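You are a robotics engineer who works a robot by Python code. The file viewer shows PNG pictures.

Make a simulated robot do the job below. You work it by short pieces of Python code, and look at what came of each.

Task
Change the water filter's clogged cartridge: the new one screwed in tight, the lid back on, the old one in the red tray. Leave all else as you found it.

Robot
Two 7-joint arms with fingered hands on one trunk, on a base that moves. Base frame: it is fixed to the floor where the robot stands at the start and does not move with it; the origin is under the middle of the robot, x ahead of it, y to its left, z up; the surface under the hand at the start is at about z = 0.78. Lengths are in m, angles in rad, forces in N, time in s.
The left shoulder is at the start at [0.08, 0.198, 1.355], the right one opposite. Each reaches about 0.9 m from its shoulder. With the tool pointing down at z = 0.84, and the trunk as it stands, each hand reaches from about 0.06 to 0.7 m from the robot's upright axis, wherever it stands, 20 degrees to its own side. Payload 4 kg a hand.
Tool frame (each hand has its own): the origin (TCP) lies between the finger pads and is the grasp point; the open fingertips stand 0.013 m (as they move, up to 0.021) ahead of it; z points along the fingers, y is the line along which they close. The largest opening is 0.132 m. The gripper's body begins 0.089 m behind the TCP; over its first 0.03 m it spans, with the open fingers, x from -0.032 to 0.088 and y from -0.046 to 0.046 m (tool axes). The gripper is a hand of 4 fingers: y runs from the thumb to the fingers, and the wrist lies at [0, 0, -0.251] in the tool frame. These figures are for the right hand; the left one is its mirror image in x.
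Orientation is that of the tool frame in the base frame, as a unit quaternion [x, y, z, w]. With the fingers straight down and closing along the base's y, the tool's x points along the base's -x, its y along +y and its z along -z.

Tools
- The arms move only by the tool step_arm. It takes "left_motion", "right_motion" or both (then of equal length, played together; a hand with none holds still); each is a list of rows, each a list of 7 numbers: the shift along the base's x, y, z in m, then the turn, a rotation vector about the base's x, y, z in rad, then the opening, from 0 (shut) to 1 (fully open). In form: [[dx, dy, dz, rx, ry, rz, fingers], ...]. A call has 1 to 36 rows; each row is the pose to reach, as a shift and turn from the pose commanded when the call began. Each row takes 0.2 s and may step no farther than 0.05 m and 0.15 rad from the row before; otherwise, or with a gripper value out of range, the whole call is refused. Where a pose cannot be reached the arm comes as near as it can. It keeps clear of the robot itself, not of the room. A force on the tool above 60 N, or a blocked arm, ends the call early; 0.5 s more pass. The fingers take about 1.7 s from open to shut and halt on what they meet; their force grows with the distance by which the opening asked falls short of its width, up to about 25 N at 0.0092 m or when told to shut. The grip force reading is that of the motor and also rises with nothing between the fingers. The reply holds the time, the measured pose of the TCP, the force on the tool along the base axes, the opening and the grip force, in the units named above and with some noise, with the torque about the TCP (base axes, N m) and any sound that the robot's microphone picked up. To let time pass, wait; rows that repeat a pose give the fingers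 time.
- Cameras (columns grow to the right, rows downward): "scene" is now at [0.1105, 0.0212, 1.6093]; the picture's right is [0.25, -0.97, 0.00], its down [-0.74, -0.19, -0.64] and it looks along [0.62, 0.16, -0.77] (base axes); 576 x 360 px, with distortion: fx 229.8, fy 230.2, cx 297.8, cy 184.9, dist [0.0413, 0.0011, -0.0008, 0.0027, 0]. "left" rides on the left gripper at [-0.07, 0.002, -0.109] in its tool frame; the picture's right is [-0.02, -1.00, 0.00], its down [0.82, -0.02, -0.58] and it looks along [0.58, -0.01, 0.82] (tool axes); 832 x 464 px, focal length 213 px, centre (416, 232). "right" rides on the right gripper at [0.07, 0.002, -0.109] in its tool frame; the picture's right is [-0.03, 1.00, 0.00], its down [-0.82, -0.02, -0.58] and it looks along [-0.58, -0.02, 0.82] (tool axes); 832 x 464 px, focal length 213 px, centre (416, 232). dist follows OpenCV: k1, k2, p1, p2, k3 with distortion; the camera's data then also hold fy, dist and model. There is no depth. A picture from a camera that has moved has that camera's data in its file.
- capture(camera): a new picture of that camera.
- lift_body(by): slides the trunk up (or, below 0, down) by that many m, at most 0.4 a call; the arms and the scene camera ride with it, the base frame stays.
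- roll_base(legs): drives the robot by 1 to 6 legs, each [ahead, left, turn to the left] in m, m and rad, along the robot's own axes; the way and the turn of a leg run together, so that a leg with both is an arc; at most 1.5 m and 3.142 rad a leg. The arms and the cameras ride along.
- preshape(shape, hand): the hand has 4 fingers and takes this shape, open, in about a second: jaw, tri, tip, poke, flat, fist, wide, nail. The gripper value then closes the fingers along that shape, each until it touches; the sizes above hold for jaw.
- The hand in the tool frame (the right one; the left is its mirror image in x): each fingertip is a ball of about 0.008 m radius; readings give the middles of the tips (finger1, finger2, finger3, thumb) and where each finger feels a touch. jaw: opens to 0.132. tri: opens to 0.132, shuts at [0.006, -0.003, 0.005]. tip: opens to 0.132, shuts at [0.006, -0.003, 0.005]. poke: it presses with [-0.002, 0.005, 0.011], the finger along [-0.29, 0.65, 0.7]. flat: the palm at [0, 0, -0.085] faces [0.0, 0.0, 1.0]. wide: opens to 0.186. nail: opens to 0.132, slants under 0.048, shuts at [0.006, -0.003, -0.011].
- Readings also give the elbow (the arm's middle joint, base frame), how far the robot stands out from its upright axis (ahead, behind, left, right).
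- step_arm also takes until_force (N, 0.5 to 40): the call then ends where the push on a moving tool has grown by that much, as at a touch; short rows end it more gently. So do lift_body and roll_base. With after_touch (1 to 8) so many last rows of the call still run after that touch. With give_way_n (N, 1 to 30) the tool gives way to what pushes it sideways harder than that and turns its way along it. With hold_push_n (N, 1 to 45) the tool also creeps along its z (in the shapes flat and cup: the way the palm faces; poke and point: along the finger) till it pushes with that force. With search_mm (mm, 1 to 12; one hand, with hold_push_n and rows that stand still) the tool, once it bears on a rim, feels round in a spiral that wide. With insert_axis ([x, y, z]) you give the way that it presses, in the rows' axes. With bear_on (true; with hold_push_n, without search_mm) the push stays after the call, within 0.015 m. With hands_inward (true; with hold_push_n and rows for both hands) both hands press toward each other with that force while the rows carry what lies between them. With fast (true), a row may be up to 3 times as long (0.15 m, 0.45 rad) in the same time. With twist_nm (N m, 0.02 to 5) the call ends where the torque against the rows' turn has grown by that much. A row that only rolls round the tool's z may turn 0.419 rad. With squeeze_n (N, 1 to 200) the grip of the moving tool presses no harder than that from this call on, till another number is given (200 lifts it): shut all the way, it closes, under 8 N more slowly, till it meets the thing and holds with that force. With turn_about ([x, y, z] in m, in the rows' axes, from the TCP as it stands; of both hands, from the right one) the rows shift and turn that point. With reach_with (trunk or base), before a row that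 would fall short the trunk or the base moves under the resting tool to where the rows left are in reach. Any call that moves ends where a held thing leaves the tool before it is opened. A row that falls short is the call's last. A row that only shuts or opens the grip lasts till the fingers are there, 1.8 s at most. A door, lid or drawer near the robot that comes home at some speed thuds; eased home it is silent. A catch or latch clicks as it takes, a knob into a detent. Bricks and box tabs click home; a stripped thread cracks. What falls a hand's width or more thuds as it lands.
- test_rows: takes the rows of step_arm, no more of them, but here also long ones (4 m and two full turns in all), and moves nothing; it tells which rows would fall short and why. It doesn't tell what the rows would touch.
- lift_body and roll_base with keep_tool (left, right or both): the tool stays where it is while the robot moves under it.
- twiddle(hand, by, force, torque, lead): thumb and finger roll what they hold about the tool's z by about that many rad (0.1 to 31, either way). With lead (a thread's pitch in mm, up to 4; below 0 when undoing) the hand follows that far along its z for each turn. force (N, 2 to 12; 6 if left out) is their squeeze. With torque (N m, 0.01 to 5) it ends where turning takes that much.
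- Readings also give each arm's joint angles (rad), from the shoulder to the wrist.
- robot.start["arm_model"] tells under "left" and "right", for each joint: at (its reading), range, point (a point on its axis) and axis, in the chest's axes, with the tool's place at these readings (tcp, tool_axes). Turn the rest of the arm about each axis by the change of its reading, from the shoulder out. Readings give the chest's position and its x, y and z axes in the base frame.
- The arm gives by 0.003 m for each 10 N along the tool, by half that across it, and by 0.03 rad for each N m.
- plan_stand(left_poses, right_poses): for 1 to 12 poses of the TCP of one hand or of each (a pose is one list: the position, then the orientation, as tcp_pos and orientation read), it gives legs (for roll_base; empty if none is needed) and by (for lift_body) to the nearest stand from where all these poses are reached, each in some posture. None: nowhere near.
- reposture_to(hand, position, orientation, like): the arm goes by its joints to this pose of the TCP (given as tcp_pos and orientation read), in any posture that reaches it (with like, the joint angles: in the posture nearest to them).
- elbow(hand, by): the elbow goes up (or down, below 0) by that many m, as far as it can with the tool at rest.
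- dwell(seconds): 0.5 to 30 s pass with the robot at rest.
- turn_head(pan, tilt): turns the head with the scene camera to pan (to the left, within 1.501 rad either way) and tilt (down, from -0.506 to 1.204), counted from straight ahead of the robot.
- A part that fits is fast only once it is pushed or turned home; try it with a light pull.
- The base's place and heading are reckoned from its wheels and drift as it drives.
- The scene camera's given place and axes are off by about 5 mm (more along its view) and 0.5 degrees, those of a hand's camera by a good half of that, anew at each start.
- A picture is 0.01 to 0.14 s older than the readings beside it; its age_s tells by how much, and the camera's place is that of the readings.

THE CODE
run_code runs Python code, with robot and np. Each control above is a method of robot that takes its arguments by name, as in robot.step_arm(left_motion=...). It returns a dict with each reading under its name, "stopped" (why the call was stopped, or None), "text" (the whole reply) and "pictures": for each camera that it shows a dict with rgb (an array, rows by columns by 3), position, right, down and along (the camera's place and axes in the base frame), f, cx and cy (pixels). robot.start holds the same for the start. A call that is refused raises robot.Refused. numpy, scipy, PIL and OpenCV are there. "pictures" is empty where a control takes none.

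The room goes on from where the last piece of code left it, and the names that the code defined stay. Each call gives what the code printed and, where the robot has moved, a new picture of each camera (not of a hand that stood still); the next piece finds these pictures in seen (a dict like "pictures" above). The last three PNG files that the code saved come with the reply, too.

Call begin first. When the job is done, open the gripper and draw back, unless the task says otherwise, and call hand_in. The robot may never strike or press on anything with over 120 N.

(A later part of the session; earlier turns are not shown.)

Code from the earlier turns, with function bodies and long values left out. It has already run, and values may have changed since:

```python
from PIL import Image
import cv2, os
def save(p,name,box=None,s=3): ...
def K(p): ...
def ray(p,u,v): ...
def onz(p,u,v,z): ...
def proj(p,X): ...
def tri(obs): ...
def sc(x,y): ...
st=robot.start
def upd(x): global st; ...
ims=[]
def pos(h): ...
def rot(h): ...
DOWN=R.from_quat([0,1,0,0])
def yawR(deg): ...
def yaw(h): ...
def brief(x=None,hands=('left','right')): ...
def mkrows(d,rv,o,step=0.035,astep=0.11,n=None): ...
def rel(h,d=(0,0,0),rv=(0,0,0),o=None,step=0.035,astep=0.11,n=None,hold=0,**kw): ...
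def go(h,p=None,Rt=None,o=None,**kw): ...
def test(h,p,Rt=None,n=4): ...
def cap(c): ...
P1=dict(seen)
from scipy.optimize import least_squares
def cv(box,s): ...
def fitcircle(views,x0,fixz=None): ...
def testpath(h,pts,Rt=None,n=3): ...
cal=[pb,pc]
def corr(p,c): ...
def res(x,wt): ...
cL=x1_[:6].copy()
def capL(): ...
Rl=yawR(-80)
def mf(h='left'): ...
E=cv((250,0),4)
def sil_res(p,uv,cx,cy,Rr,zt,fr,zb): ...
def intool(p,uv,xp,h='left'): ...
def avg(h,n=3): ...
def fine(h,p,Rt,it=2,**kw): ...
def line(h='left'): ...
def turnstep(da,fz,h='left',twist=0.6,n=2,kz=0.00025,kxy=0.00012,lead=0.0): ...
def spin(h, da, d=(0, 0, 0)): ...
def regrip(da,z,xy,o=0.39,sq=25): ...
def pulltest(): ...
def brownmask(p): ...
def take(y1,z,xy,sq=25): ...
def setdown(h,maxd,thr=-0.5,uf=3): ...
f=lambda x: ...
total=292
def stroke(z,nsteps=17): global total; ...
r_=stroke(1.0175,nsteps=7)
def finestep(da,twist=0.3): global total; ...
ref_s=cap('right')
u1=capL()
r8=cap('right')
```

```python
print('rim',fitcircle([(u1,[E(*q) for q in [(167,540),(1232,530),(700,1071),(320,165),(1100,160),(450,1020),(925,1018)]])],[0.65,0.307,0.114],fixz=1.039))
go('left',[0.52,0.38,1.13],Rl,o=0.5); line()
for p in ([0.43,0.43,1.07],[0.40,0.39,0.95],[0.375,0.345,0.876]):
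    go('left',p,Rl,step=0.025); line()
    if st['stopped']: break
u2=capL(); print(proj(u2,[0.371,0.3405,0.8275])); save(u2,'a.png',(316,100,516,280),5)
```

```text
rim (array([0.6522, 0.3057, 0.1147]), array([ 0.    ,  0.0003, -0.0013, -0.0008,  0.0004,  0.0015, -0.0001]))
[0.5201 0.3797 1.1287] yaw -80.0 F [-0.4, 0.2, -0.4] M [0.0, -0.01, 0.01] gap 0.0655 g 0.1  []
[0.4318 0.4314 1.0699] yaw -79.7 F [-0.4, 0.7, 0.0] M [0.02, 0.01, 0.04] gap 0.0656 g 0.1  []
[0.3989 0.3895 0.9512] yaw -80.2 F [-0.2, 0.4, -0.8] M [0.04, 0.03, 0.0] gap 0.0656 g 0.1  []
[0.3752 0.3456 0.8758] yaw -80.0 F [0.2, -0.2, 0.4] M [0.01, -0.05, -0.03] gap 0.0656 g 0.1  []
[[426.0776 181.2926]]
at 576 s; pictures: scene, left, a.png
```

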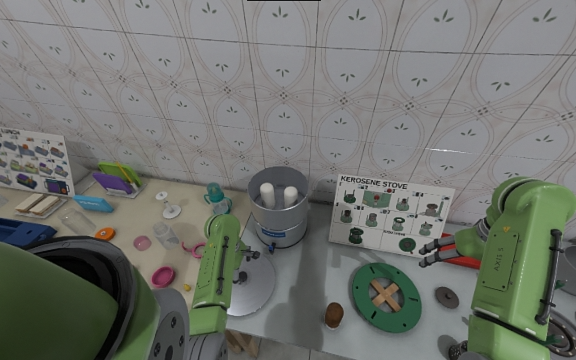

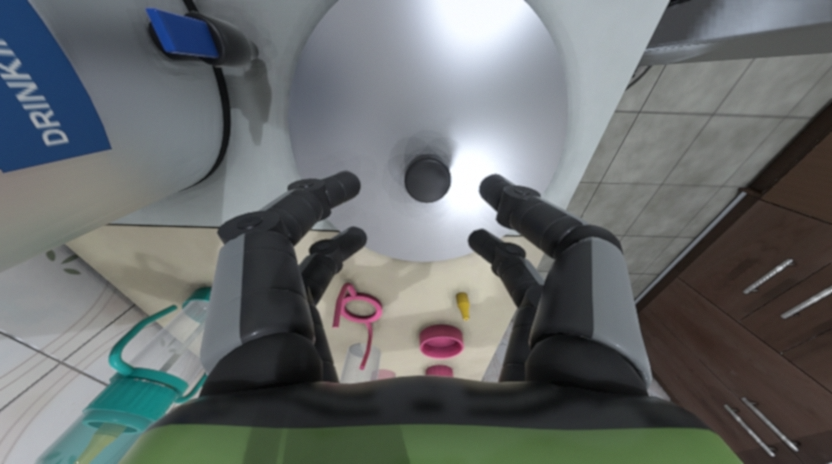

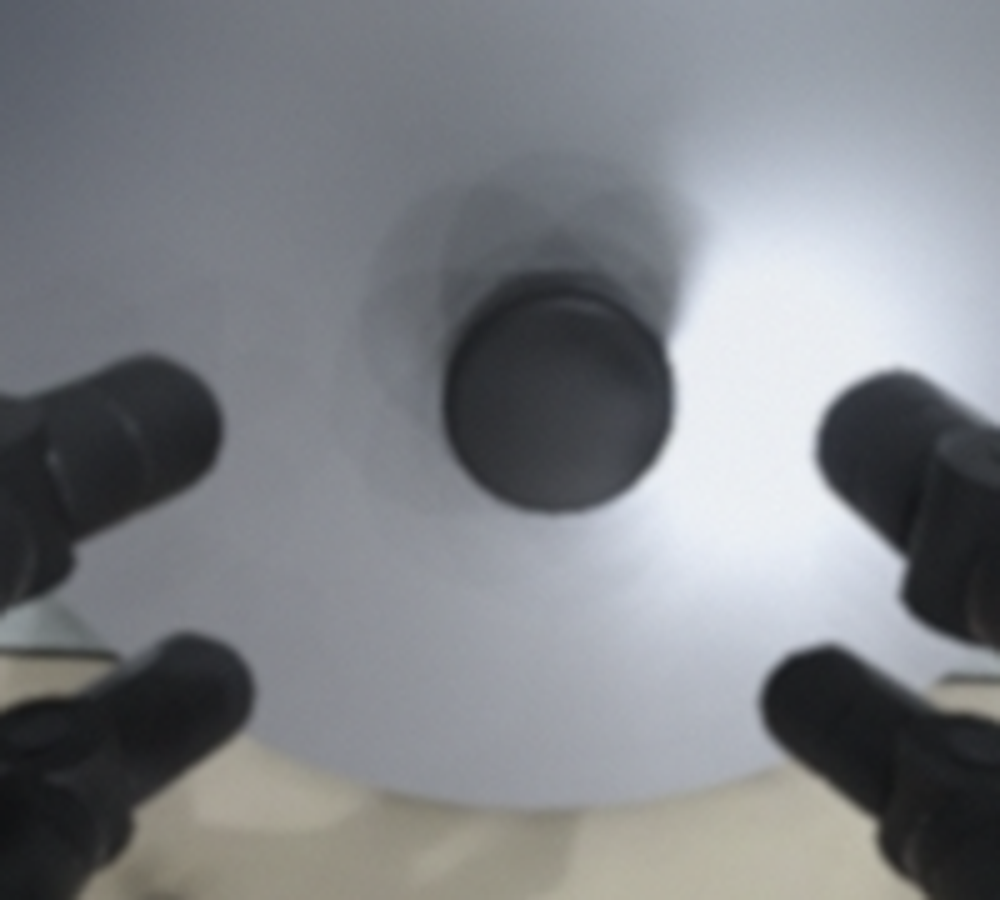

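```python
go('left',[0.3705,0.340,0.835],Rl,step=0.005,until_force=4); line()
fine('left',[0.3705,0.340,0.826],Rl,it=2)
rel('left',o=0.0,hold=3,squeeze_n=20); line(); print(st.get('left_touch'))
lg2=avg('left'); print(lg2[0],lg2[1].apply([0,0,1]))
rel('left',[0.002,0.004,0.035],step=0.005,hold=3,until_force=8); line()
```

```text
[0.3695 0.3387 0.8355] yaw -80.0 F [0.9, 0.8, 0.6] M [0.0, 0.02, 0.01] gap 0.0656 g 0.1  []
fine [0.372  0.3397 0.8248] [ 0.0031 -0.0026 -1.    ] [ 0.36  -0.115  0.165]
[0.3717 0.3393 0.8247] yaw -79.7 F [-0.07, 0.04, -0.09] M [0.02, 0.0, -0.03] gap 0.0167 g 14.6  []
[[-0.0154, 0.0117, 0.0046], [0.0139, 0.0094, 0.0042], [0.0137, -0.01, 0.0048], [-0.0154, -0.0112, 0.0042]]
[0.3718 0.3393 0.8247] [ 0.0031 -0.0026 -1.    ]
[0.3729 0.3436 0.861 ] yaw -79.5 F [-0.07, 0.09, -2.45] M [0.0, 0.0, 0.01] gap 0.0167 g 19.9  []
at 589 s; pictures: scene, left
```

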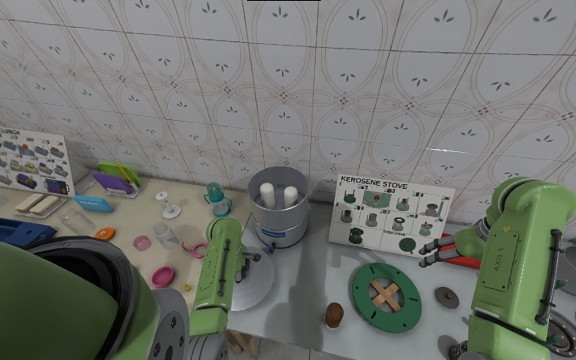

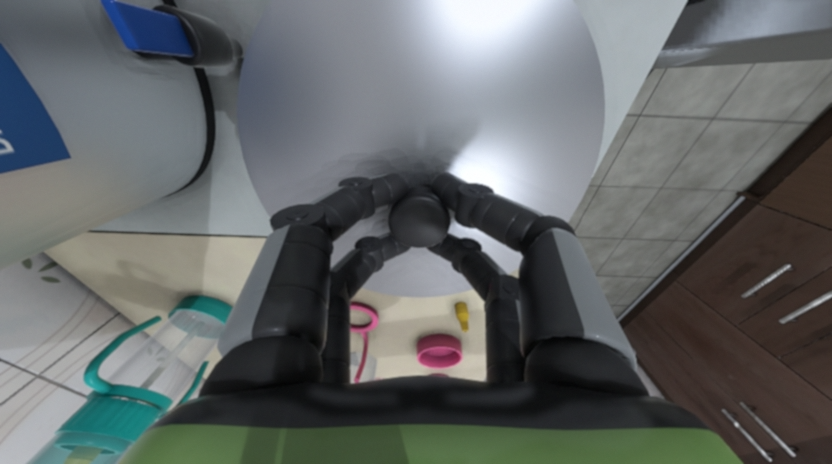

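```python
FC=np.array([0.6516,0.3062])
for p in ([0.381,0.367,0.93],[0.392,0.39,1.0],[0.412,0.435,1.05],[0.465,0.485,1.13],[*FC,1.13]):
    go('left',p,Rl,step=0.02); line()
    if st['stopped']: break
if not st['stopped']:
    fine('left',[*FC,1.10],Rl,it=3)
print(st.get('left_touch'))
u3=capL()
save(cap('right'),'a.png',(560,80,832,400),3)
```

```text
[0.3833 0.3666 0.9308] yaw -80.0 F [-0.1, 0.0, -1.9] M [0.0, 0.0, -0.01] gap 0.0167 g 19.5  []
[0.3915 0.3899 0.9994] yaw -80.2 F [0.0, -0.9, -2.7] M [0.0, -0.01, -0.01] gap 0.0166 g 20.0  []
[0.4102 0.4361 1.0502] yaw -80.2 F [-0.1, 0.0, -2.8] M [-0.01, -0.04, 0.01] gap 0.0168 g 19.8  []
[0.4673 0.4828 1.1291] yaw -79.7 F [0.0, 0.3, -3.0] M [-0.02, 0.02, -0.01] gap 0.0167 g 20.1  []
[0.6517 0.308  1.1305] yaw -80.3 F [0.0, -0.2, -2.4] M [0.02, -0.02, 0.03] gap 0.0167 g 19.9  []
fine [0.6516 0.3059 1.1001] [-0.0013 -0.0015 -1.    ] [ 0.16  -0.145 -2.365]
[[-0.0148, 0.0117, 0.0052], [0.0139, 0.0088, 0.0039], [0.0135, -0.009, 0.005], [-0.0154, -0.0114, 0.0036]]
at 605 s; pictures: scene, left, a.png
```

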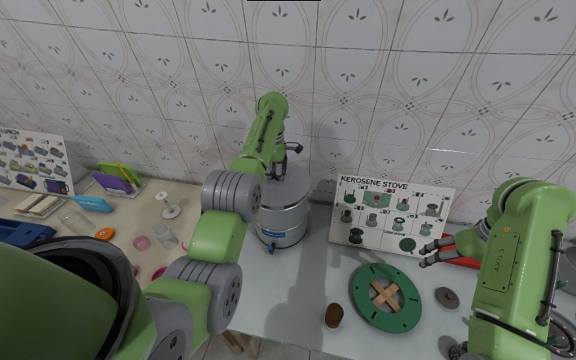

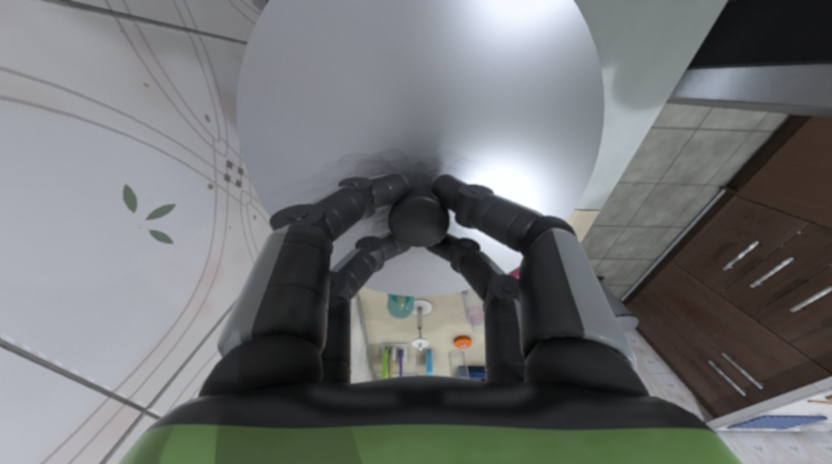

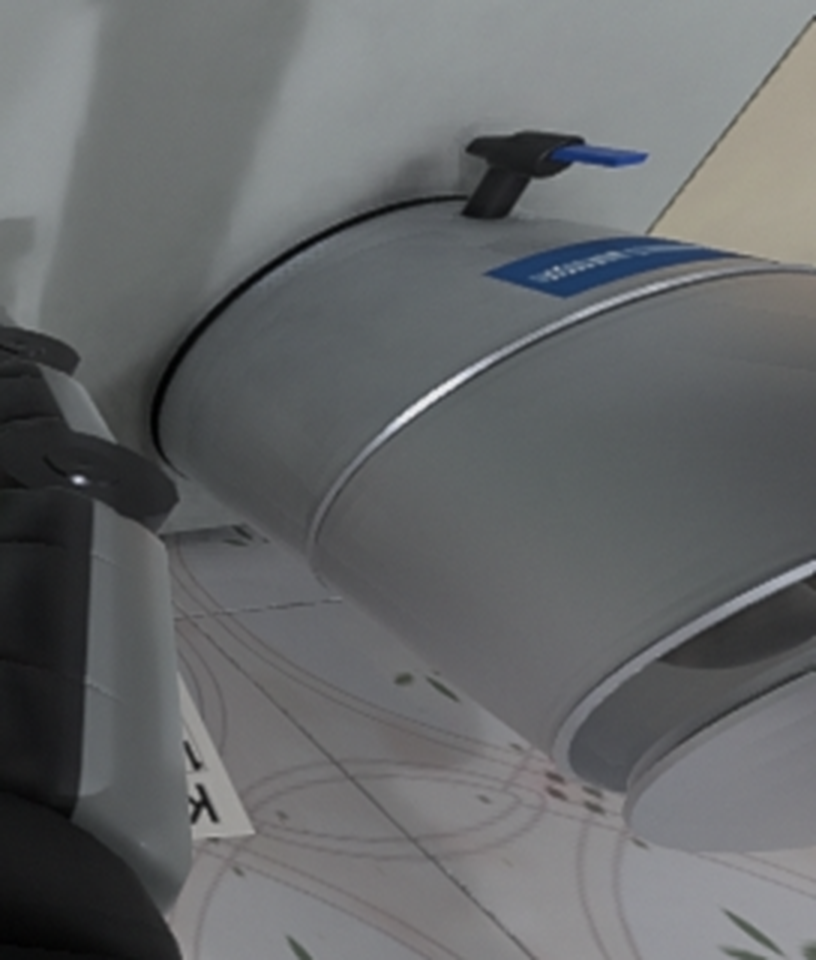

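```python
for i in range(16):
    p_=pos('left'); F_=mf()
    lat=np.hypot(*F_[:2])>0.8
    dxy=0.0002*F_[:2] if lat else 0.4*(FC-p_[:2])
    rel('left',[*dxy,-0.002 if p_[2]>1.083 else -0.001],n=1,hold=4); line()
    if mf()[2]>1.5 or np.hypot(*mf()[:2])>5: break
save(cap('right'),'a.png',(560,80,832,400),3)
```

```text
[0.6527 0.3052 1.0997] yaw -80.1 F [0.14, 0.12, -2.18] M [-0.02, -0.02, -0.02] gap 0.0165 g 20.3  []
[0.6518 0.3062 1.0957] yaw -80.1 F [0.0, -0.1, -2.27] M [0.01, -0.04, 0.02] gap 0.0166 g 19.7  []
[0.6527 0.3062 1.0949] yaw -80.1 F [0.17, -0.04, -2.38] M [-0.03, 0.02, 0.03] gap 0.0166 g 19.8  []
[0.6503 0.3068 1.092 ] yaw -80.1 F [0.17, -0.03, -2.41] M [-0.01, 0.04, 0.02] gap 0.0166 g 19.7  []
[0.6519 0.3047 1.092 ] yaw -80.1 F [0.01, 0.08, -2.31] M [-0.01, -0.01, -0.01] gap 0.0166 g 20.4  []
[0.6514 0.3064 1.089 ] yaw -80.1 F [0.09, 0.0, -2.57] M [0.02, -0.01, 0.07] gap 0.0166 g 20.0  []
[0.6502 0.3082 1.087 ] yaw -80.1 F [-0.18, 0.16, -2.5] M [0.01, 0.0, 0.01] gap 0.0166 g 20.7  []
[0.6515 0.3054 1.0839] yaw -80.2 F [-0.08, -0.15, -2.43] M [0.0, 0.02, 0.01] gap 0.0166 g 19.5  []
[0.6518 0.3055 1.081 ] yaw -80.0 F [0.32, -0.01, -1.85] M [-0.02, 0.0, -0.02] gap 0.0167 g 20.0  []
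[0.6511 0.3072 1.0804] yaw -80.0 F [0.22, 0.12, -2.21] M [0.0, 0.03, 0.0] gap 0.0167 g 20.1  []
[0.6518 0.3055 1.0803] yaw -80.0 F [-0.12, 0.17, -2.24] M [-0.02, 0.03, -0.01] gap 0.0167 g 19.9  []
[0.6514 0.3071 1.0792] yaw -80.0 F [-0.06, 0.02, -2.19] M [0.04, -0.04, -0.02] gap 0.0167 g 20.0  []
[0.6517 0.3071 1.0783] yaw -80.2 F [0.07, -0.42, -1.56] M [0.09, -0.04, -0.04] gap 0.0167 g 20.3  []
[0.6511 0.3057 1.0783] yaw -80.2 F [0.18, 0.51, -0.31] M [0.17, 0.0, -0.02] gap 0.0163 g 19.9  []
[0.6516 0.3057 1.0783] yaw -80.2 F [-0.82, 0.2, 2.02] M [0.12, 0.03, 0.01] gap 0.0163 g 20.1  []
at 628 s; pictures: scene, left, a.png
```

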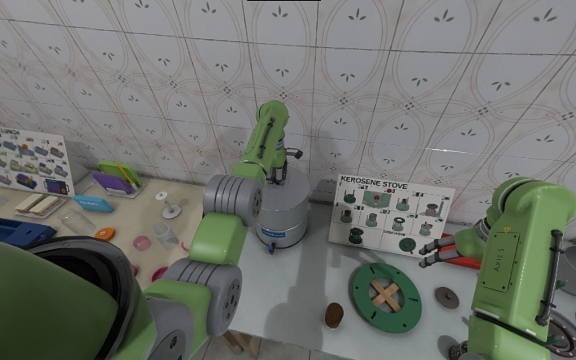

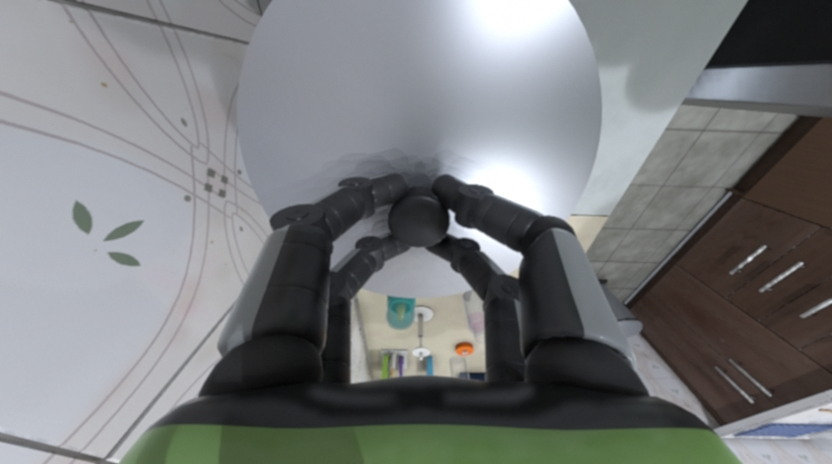

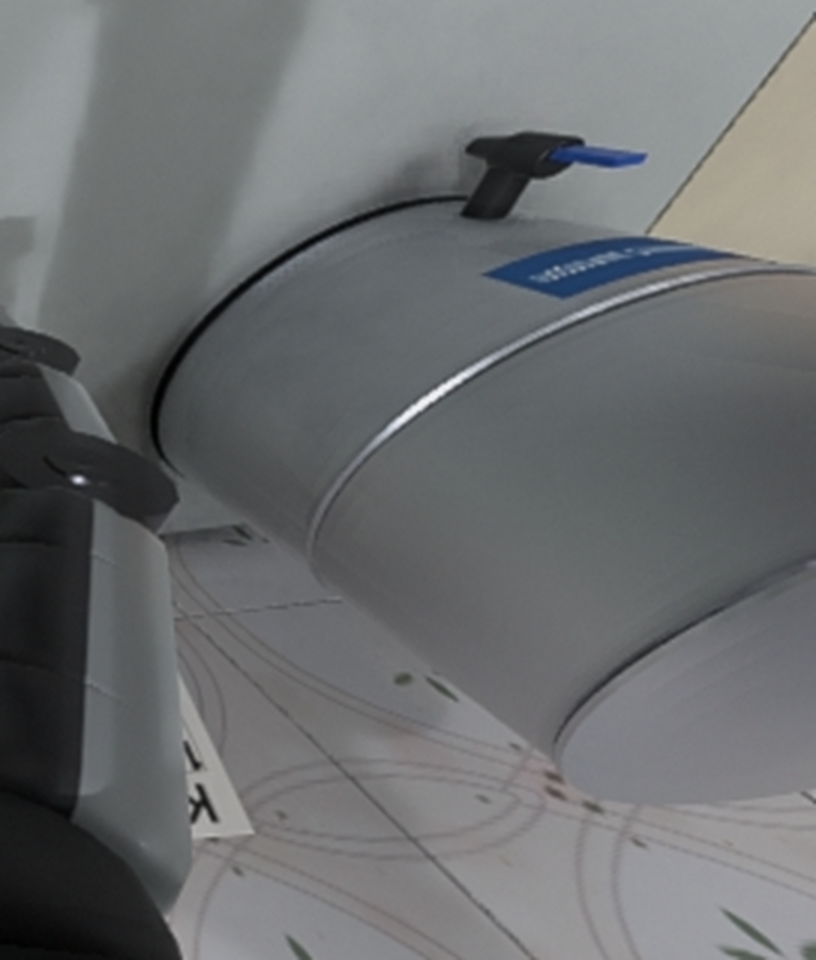

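```python
for i in range(3):
    rel('left',[0,0,-0.001],n=1,hold=4); line()
    if mf()[2]>6: break
rel('left',[0,0,0.002],n=1,hold=3); line()
rel('left',o=0.5,hold=2); line()
rel('left',[0,0,0.045],step=0.01); 
go('left',[0.651,0.3075,1.15],yawR(-80),o=1.0); line()
u4=capL(); c2=corr(cal[2],cL)
print(u4['position'],c2['position'])
# overlay the original rim and knob on the new picture
im=u4['rgb'].copy(); big=cv2.resize(im[0:270,260:580],None,fx=4,fy=4,interpolation=cv2.INTER_CUBIC)
th=np.linspace(0,2*np.pi,48)
for rad,z in ((0.1157,1.0437),(0.0175,1.0815)):
    for u,v in proj(u4,np.stack([0.6516+rad*np.cos(th),0.3072+rad*np.sin(th),z+0*th],1)):
        cv2.circle(big,(int((u-260+0.5)*4),int((v+0.5)*4)),2,(255,0,0),-1)
Image.fromarray(big).save('a.png')
save(cap('scene'),'c.png',(220,140,360,270),6)
```

```text
[0.6516 0.3057 1.0782] yaw -80.2 F [-1.42, 0.58, 4.21] M [0.11, 0.02, 0.02] gap 0.0163 g 20.3  []
[0.6516 0.3057 1.0782] yaw -80.2 F [-1.32, 0.28, 4.19] M [0.15, 0.03, 0.02] gap 0.0163 g 19.5  []
[0.6515 0.3056 1.078 ] yaw -80.3 F [-0.6, 1.19, 6.85] M [0.15, 0.01, 0.01] gap 0.0169 g 20.1  []
[0.6514 0.3055 1.0782] yaw -80.3 F [-0.56, 0.79, 3.0] M [0.1, -0.02, 0.0] gap 0.0169 g 19.7  []
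[0.6515 0.3055 1.0781] yaw -80.2 F [0.12, 0.5, 0.04] M [-0.01, -0.01, 0.02] gap 0.0661 g 0.1  []
[0.6508 0.3091 1.1502] yaw -80.0 F [-0.3, -0.1, -0.6] M [-0.02, 0.0, 0.0] gap 0.0914 g 0.1  []
[0.6655 0.2449 1.2535] [0.6666 0.2436 1.256 ]
at 638 s; pictures: scene, left, a.png, c.png
```

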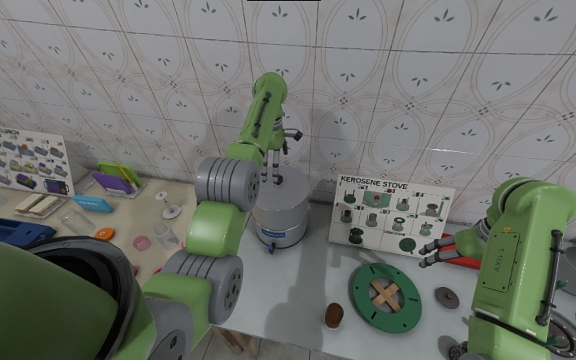

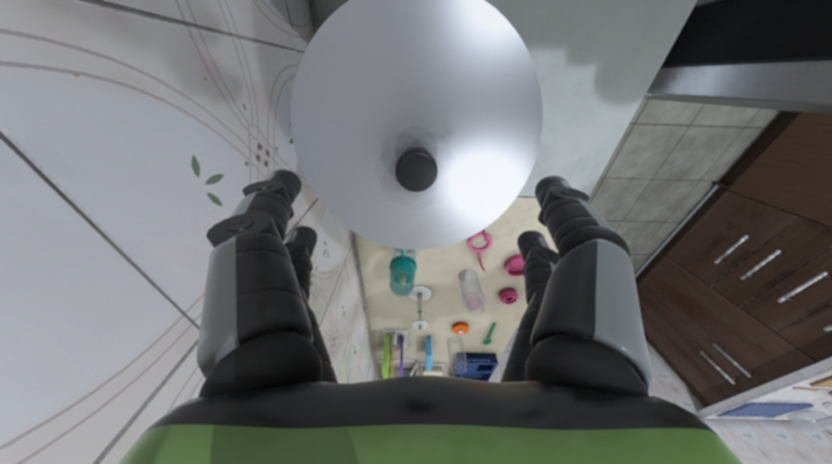

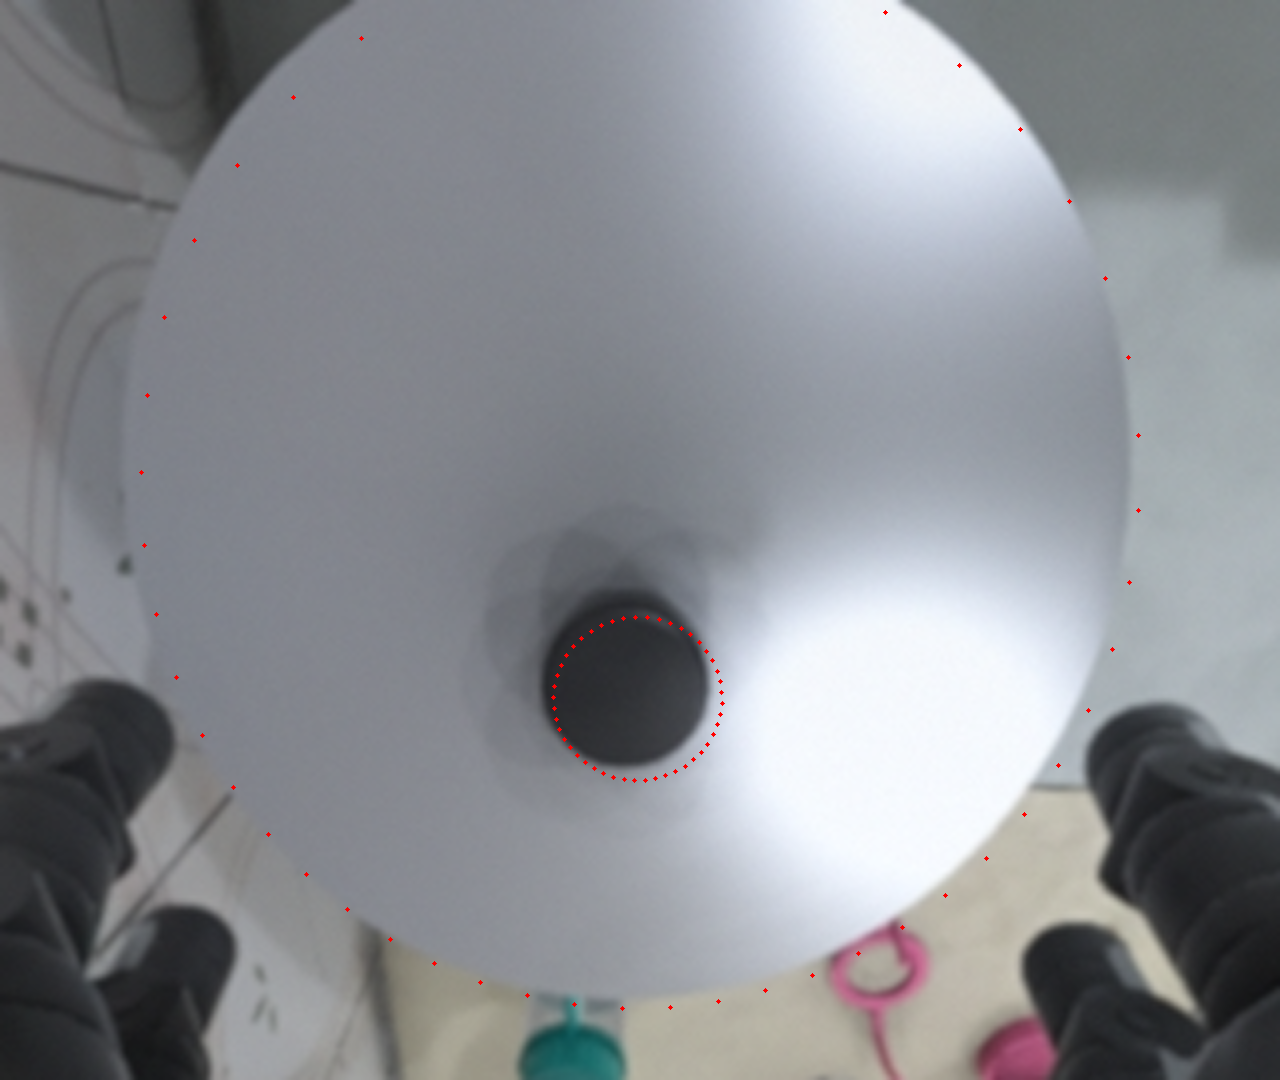

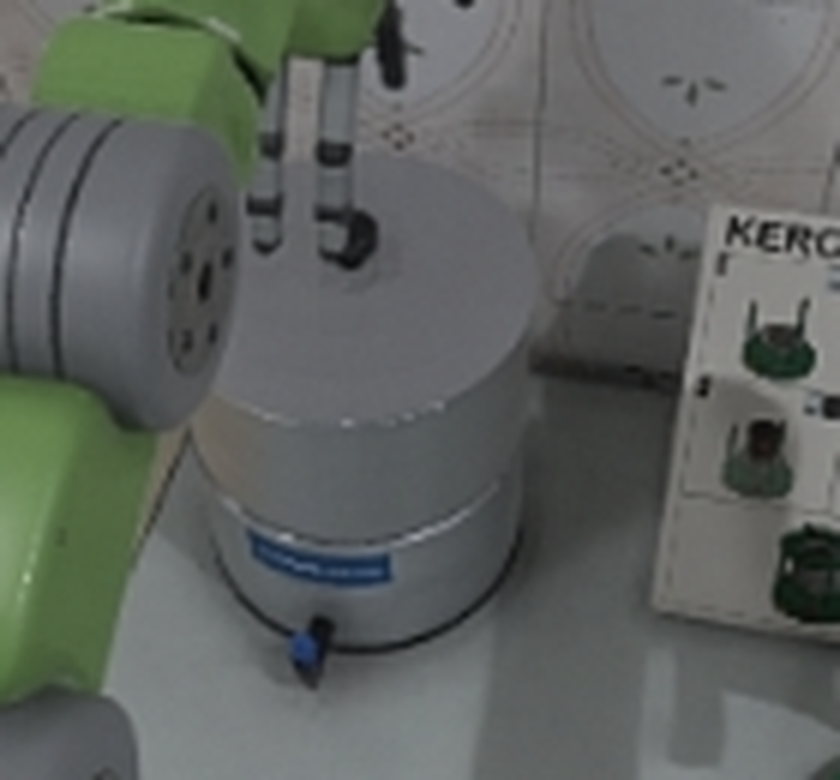

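```python
go('left',[0.50,0.42,1.14],yawR(-40)); line()
go('left',[0.40,0.45,1.07],yawR(0)); line()
go('right',[0.6065,-0.01,1.119],DOWN); line('right')
r9=cap('right')
save(np.hstack([P1['right']['rgb'][30:320,500:832],r9['rgb'][30:320,500:832]]),'a.png',None,2.4)
```

```text
[0.499  0.4198 1.1398] yaw -39.8 F [-0.4, 0.4, -0.6] M [-0.01, 0.02, -0.01] gap 0.1315 g 0.0  []
[0.3984 0.4488 1.07  ] yaw -0.1 F [-0.1, 0.3, -0.4] M [0.01, -0.02, 0.02] gap 0.1315 g 0.1  []
[ 0.6073 -0.01    1.1194] yaw 0.0 F [-0.1, -0.1, -0.1] M [0.02, 0.01, 0.03] gap 0.1317 g 0.0  []
at 645 s; pictures: scene, right, left, a.png
```

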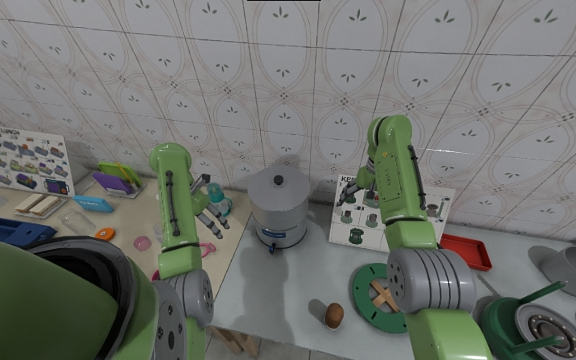

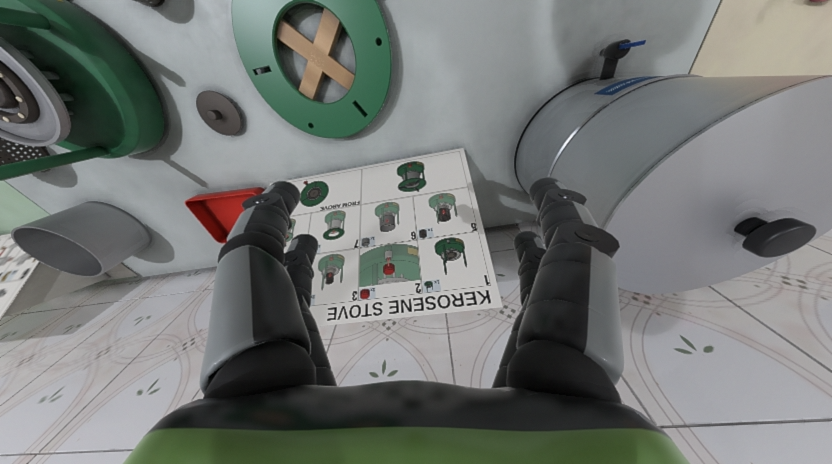

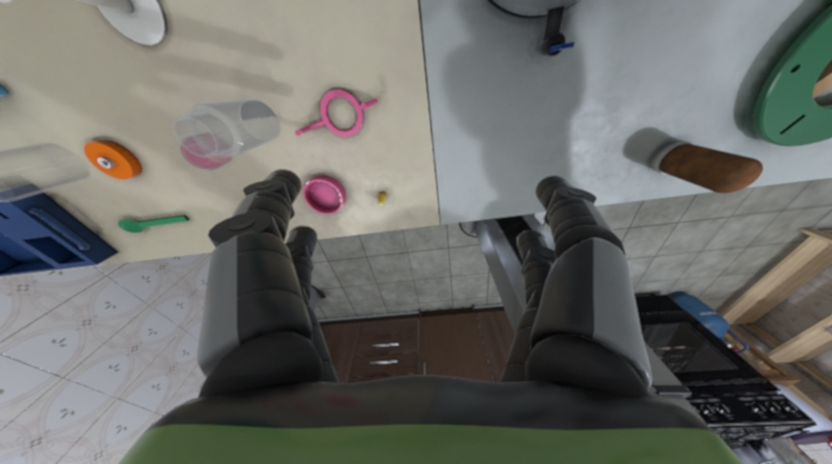

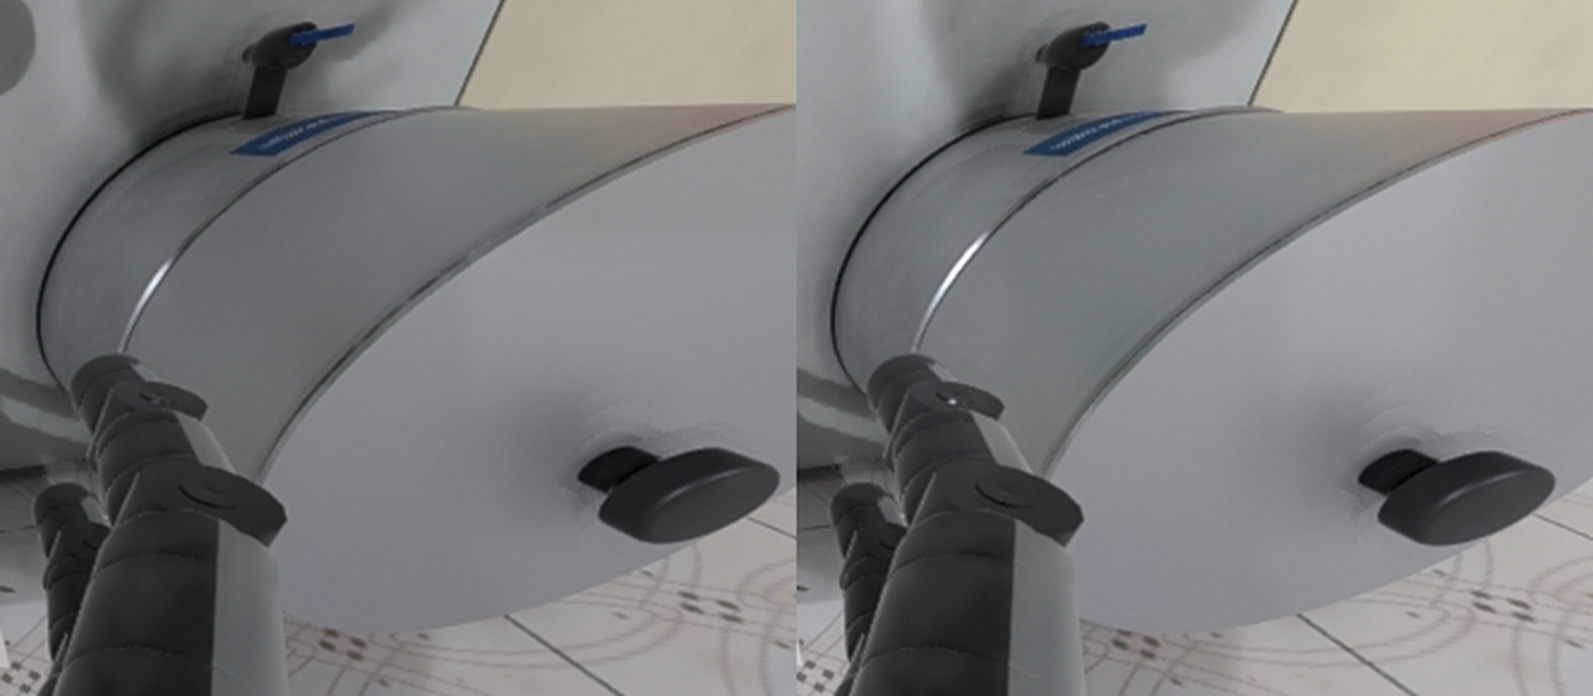

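```python
PO=np.array([0.3615,-0.0045])
print(testpath('right',[[0.46,-0.01,1.04],[*PO,0.945],[*PO,0.877]]).split('\n')[0])
go('right',[0.46,-0.01,1.04],DOWN,o=0.55); line('right')
go('right',[*PO,0.94],DOWN,step=0.025); line('right')
t1=cap('right'); save(t1,'a.png',(316,80,516,260),5)
m=brownmask(t1); m[:, :340]=0; m[:,500:]=0; m[260:]=0; m[:90]=0
cs,_=cv2.findContours(m.astype(np.uint8),cv2.RETR_EXTERNAL,cv2.CHAIN_APPROX_NONE); c_=max(cs,key=len)[:,0,:]
pts=c_[c_[:,1]>c_[:,1].min()+25][::8]
f=lambda x:[sil_res(t1,q,x[0],x[1],0.025,0.891,0.0125,0.78) for q in pts.astype(float)]
s_=least_squares(f,[*PO],x_scale=0.01,diff_step=1e-4);print(s_.x,s_.fun)
```

```text
every row is in reach
[ 0.4594 -0.0128  1.0408] yaw -0.0 F [0.2, 0.4, 0.8] M [-0.01, 0.0, 0.01] gap 0.0741 g 5.2  []
[ 0.3622 -0.0041  0.9394] yaw -0.0 F [0.0, 0.2, -0.7] M [0.01, -0.01, -0.01] gap 0.073 g 0.1  []
[ 0.3625 -0.0041] [-0.0007 -0.0005 -0.001  -0.0007 -0.0002  0.     -0.0002  0.0001 -0.0001 -0.0002 -0.0006 -0.0005 -0.0007 -0.0003 -0.0005 -0.0005 -0.0004]
at 648 s; pictures: scene, right, a.png
```

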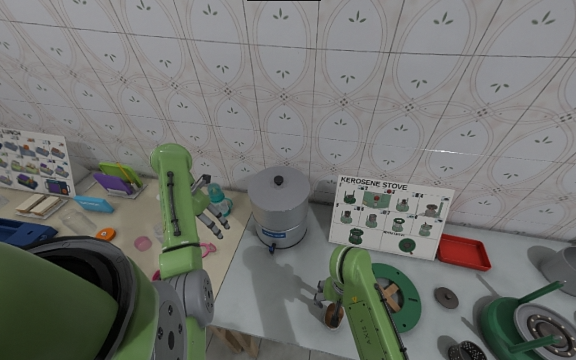

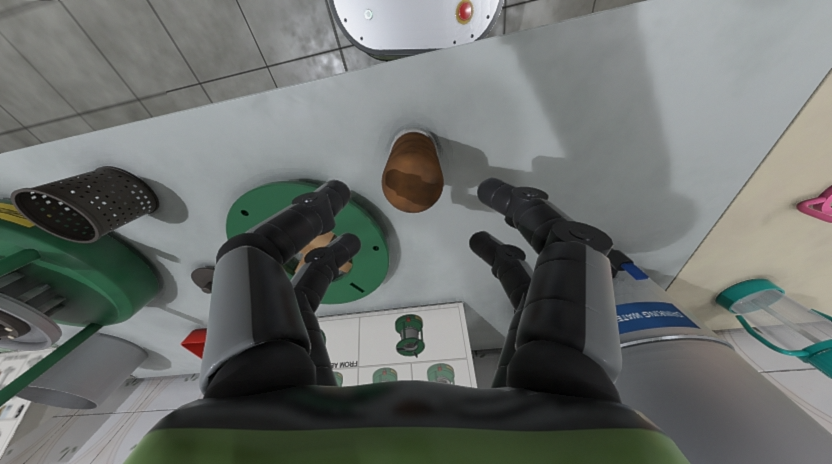

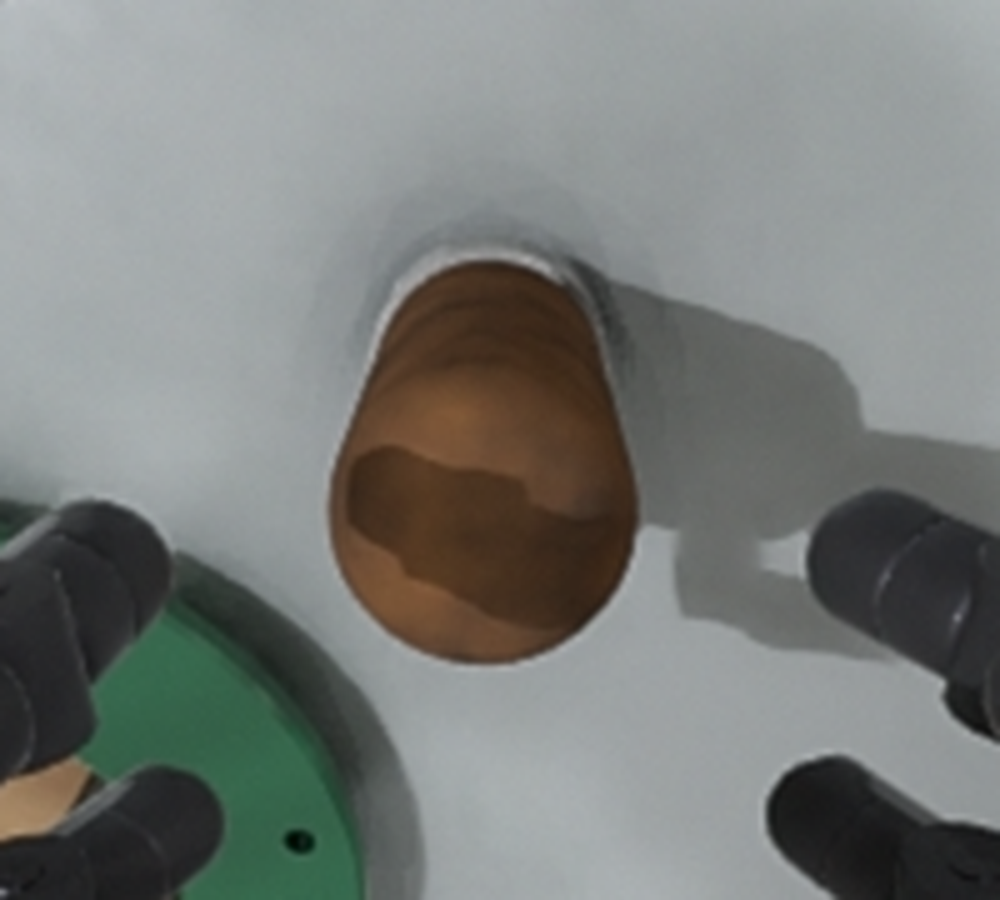

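```python
PO=np.array([0.362,-0.0043])
go('right',[*PO,0.872],DOWN,step=0.005,until_force=3); line('right')
fine('right',[*PO,0.870],DOWN,it=2)
rel('right',o=0.0,hold=3,squeeze_n=7); rel('right',o=0.0,hold=4,squeeze_n=25); line('right'); print(st.get('right_touch'))
zgr=pos('right')[2]
rel('right',[0.005,0,0.04],step=0.008,hold=3); line('right')
go('right',[0.48,-0.10,1.04],DOWN,step=0.025); line('right')
go('right',[0.56,-0.22,1.10],DOWN,step=0.025); line('right')
sS=cap('scene'); save(sS,'a.png',(400,200,530,300),8)
t2=cap('right'); save(t2,'b.png',(170,150,430,300),5)
q=[float(a) for a in yawR(10).as_quat()]
print(robot.plan_stand(right_poses=[[0.79,-0.43,0.87,*q],[0.79,-0.43,1.0,*q]])['text'])
```

```text
[ 0.3605 -0.0017  0.8718] yaw -0.0 F [-0.4, 0.4, 0.4] M [0.02, 0.02, 0.0] gap 0.073 g 0.0  []
fine [ 0.3616 -0.0041  0.8703] [-0.004  0.004 -1.   ] [ 0.    -0.015 -0.085]
[ 0.3617 -0.0036  0.8703] yaw -0.1 F [-0.12, -0.19, -0.05] M [0.01, 0.01, 0.01] gap 0.0324 g 25.0  []
[[0.0157, 0.019, 0.0056], [-0.0146, 0.0199, 0.0044], [-0.0144, -0.0212, 0.0054], [0.0159, -0.0213, 0.005]]
[ 0.3676 -0.0048  0.9117] yaw -0.1 F [-0.04, 0.03, -2.44] M [0.0, 0.01, -0.01] gap 0.0325 g 24.9  []
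[ 0.4789 -0.0993  1.0393] yaw 0.0 F [0.2, -0.3, -3.5] M [-0.03, 0.0, -0.01] gap 0.0323 g 24.6  []
[ 0.5613 -0.22    1.0983] yaw -0.0 F [0.2, 0.0, -2.8] M [-0.01, -0.02, 0.0] gap 0.0323 g 24.9  []
legs: [[0.3, -0.15, 0.0]]
by: 0.0
at 667 s; pictures: scene, right, a.png, b.png
```

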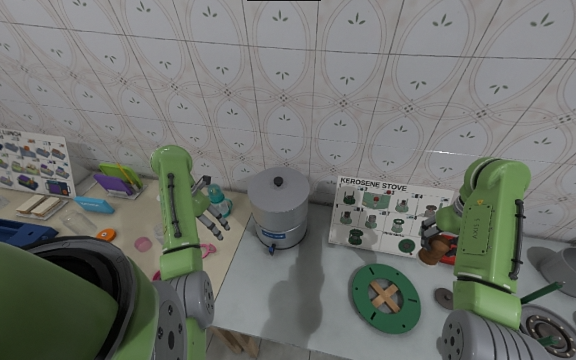

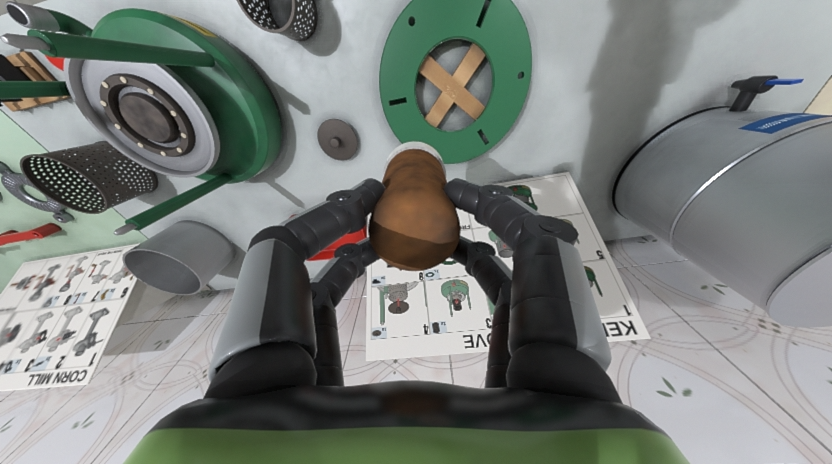

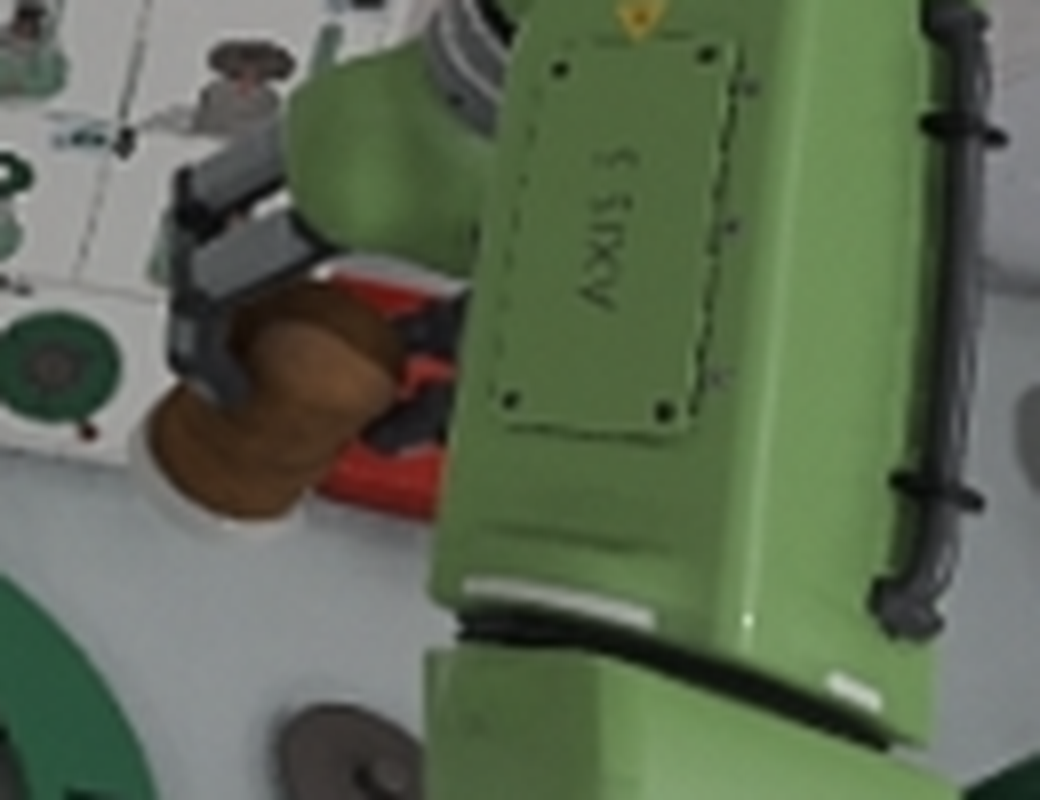

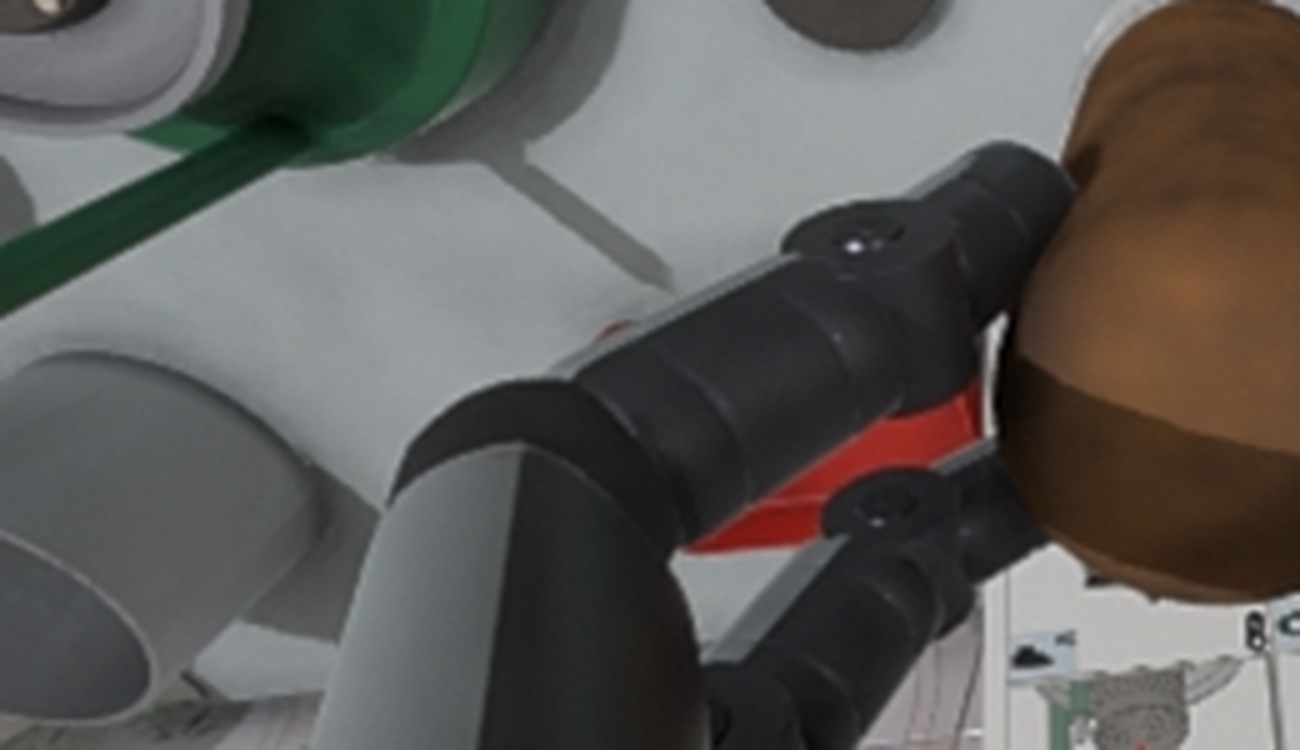

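```python
print('near leg top',tri([(t2,30,40),(ref_s,137,135)]))
h0=ims[0]
print('legs',tri([(h0,1175/2.5,352/2.5),(t2,30,40)]),tri([(h0,1195/2.5,238/2.5),(t2,130,222)]))
for nm,a,b in [('near right',(1062,268),(186,198)),('far right',(1045,210),(222,243))]:
    print('tray',nm,tri([(h0,a[0]/2.5,a[1]/2.5),(r9,*b)]))
print([onz(ref_s,*q,0.81) for q in [(377,231),(384,274),(326,277)]])
print(test('left',[0.17,0.60,1.07],yawR(40)).split('\n')[0])
go('left',[0.30,0.55,1.07],yawR(20)); line()
go('left',[0.17,0.60,1.07],yawR(40)); line(); print(st['stands out'])
```

```text
near leg top (array([ 0.4618, -0.5061,  0.9964]), [np.float64(0.0014339158039361807), np.float64(0.001433915803936148)])
legs (array([ 0.4604, -0.5005,  0.995 ]), [np.float64(0.0032961833065184546), np.float64(0.0032961833065184637)]) (array([ 0.6215, -0.5608,  0.9951]), [np.float64(0.00032430776900330713), np.float64(0.0003243077690033799)])
tray near right (array([ 0.7362, -0.519 ,  0.8037]), [np.float64(0.0007666871962907656), np.float64(0.0007666871962906054)])
tray far right (array([ 0.8693, -0.5201,  0.7933]), [np.float64(0.00035631297060702613), np.float64(0.00035631297060708517)])
[array([ 0.7048, -0.3449,  0.81  ]), array([ 0.8446, -0.3445,  0.81  ]), array([ 0.8522, -0.5021,  0.81  ])]
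every row is in reach
[0.2998 0.5504 1.0708] yaw 20.0 F [-0.1, 0.4, 0.3] M [0.04, -0.02, -0.02] gap 0.1315 g 0.0  []
[0.1718 0.5989 1.0704] yaw 39.9 F [-0.2, 0.1, 1.0] M [0.02, -0.03, 0.01] gap 0.1315 g 0.1  []
[0.619, 0.275, 0.681, 0.283]
at 670 s; pictures: scene, left
```

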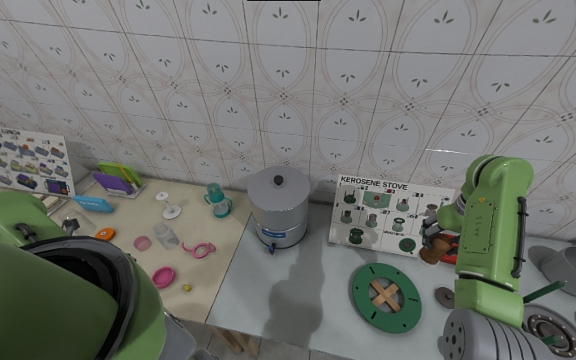

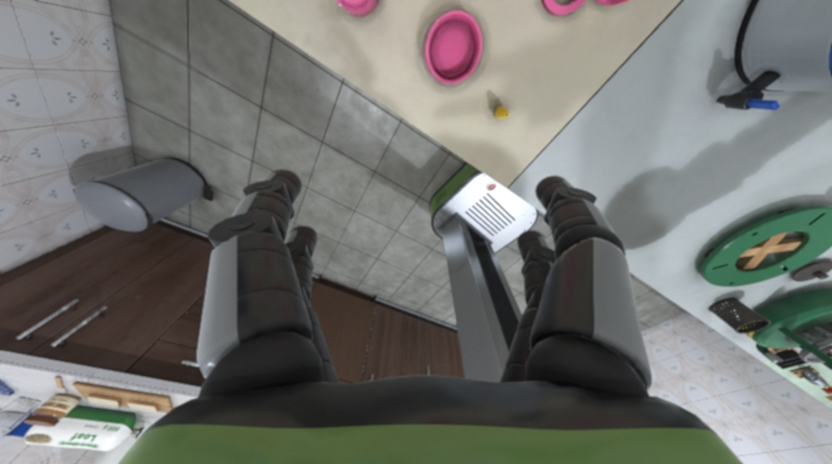

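```python
upd(robot.roll_base(legs=[[0.15,-0.16,0.0]])); brief(); print(st['robot x, y, heading'],st['right_elbow'])
upd(robot.turn_head(pan=-0.2,tilt=0.9))
print(testpath('right',[[0.785,-0.43,1.02],[0.785,-0.43,0.872]],yawR(10)).split('\n')[0])
```

```text
t 672.2 stopped: None
  left [0.3244 0.4385 1.0705] yaw 40.1 z [-0.006  0.004 -1.   ] F [-0.4, -0.3, 0.9] M [0.01, -0.03, -0.01] gap 0.1315 grip 0.0 
     q [1.349, -0.323, 1.567, 0.738, 1.075, -2.62, 1.993]
  right [ 0.7163 -0.3813  1.098 ] yaw 0.2 z [ 0.002 -0.004 -1.   ] F [-0.3, 0.0, -2.6] M [0.02, -0.04, 0.01] gap 0.0326 grip 25.2 
     q [0.047, 0.084, 1.37, 0.536, 2.054, 2.623, 0.438]
   right_touch : [[0.0162, 0.0198, 0.0047], [-0.0152, 0.0199, 0.0054], [-0.0153, -0.0202, 0.004], [0.0164, -0.0216, 0.0051]]
   stops so far : 2
[0.1519, -0.1591, 0.005] [0.4163, -0.3639, 1.2606]
every row is in reach
at 674 s; pictures: scene, right, left
```

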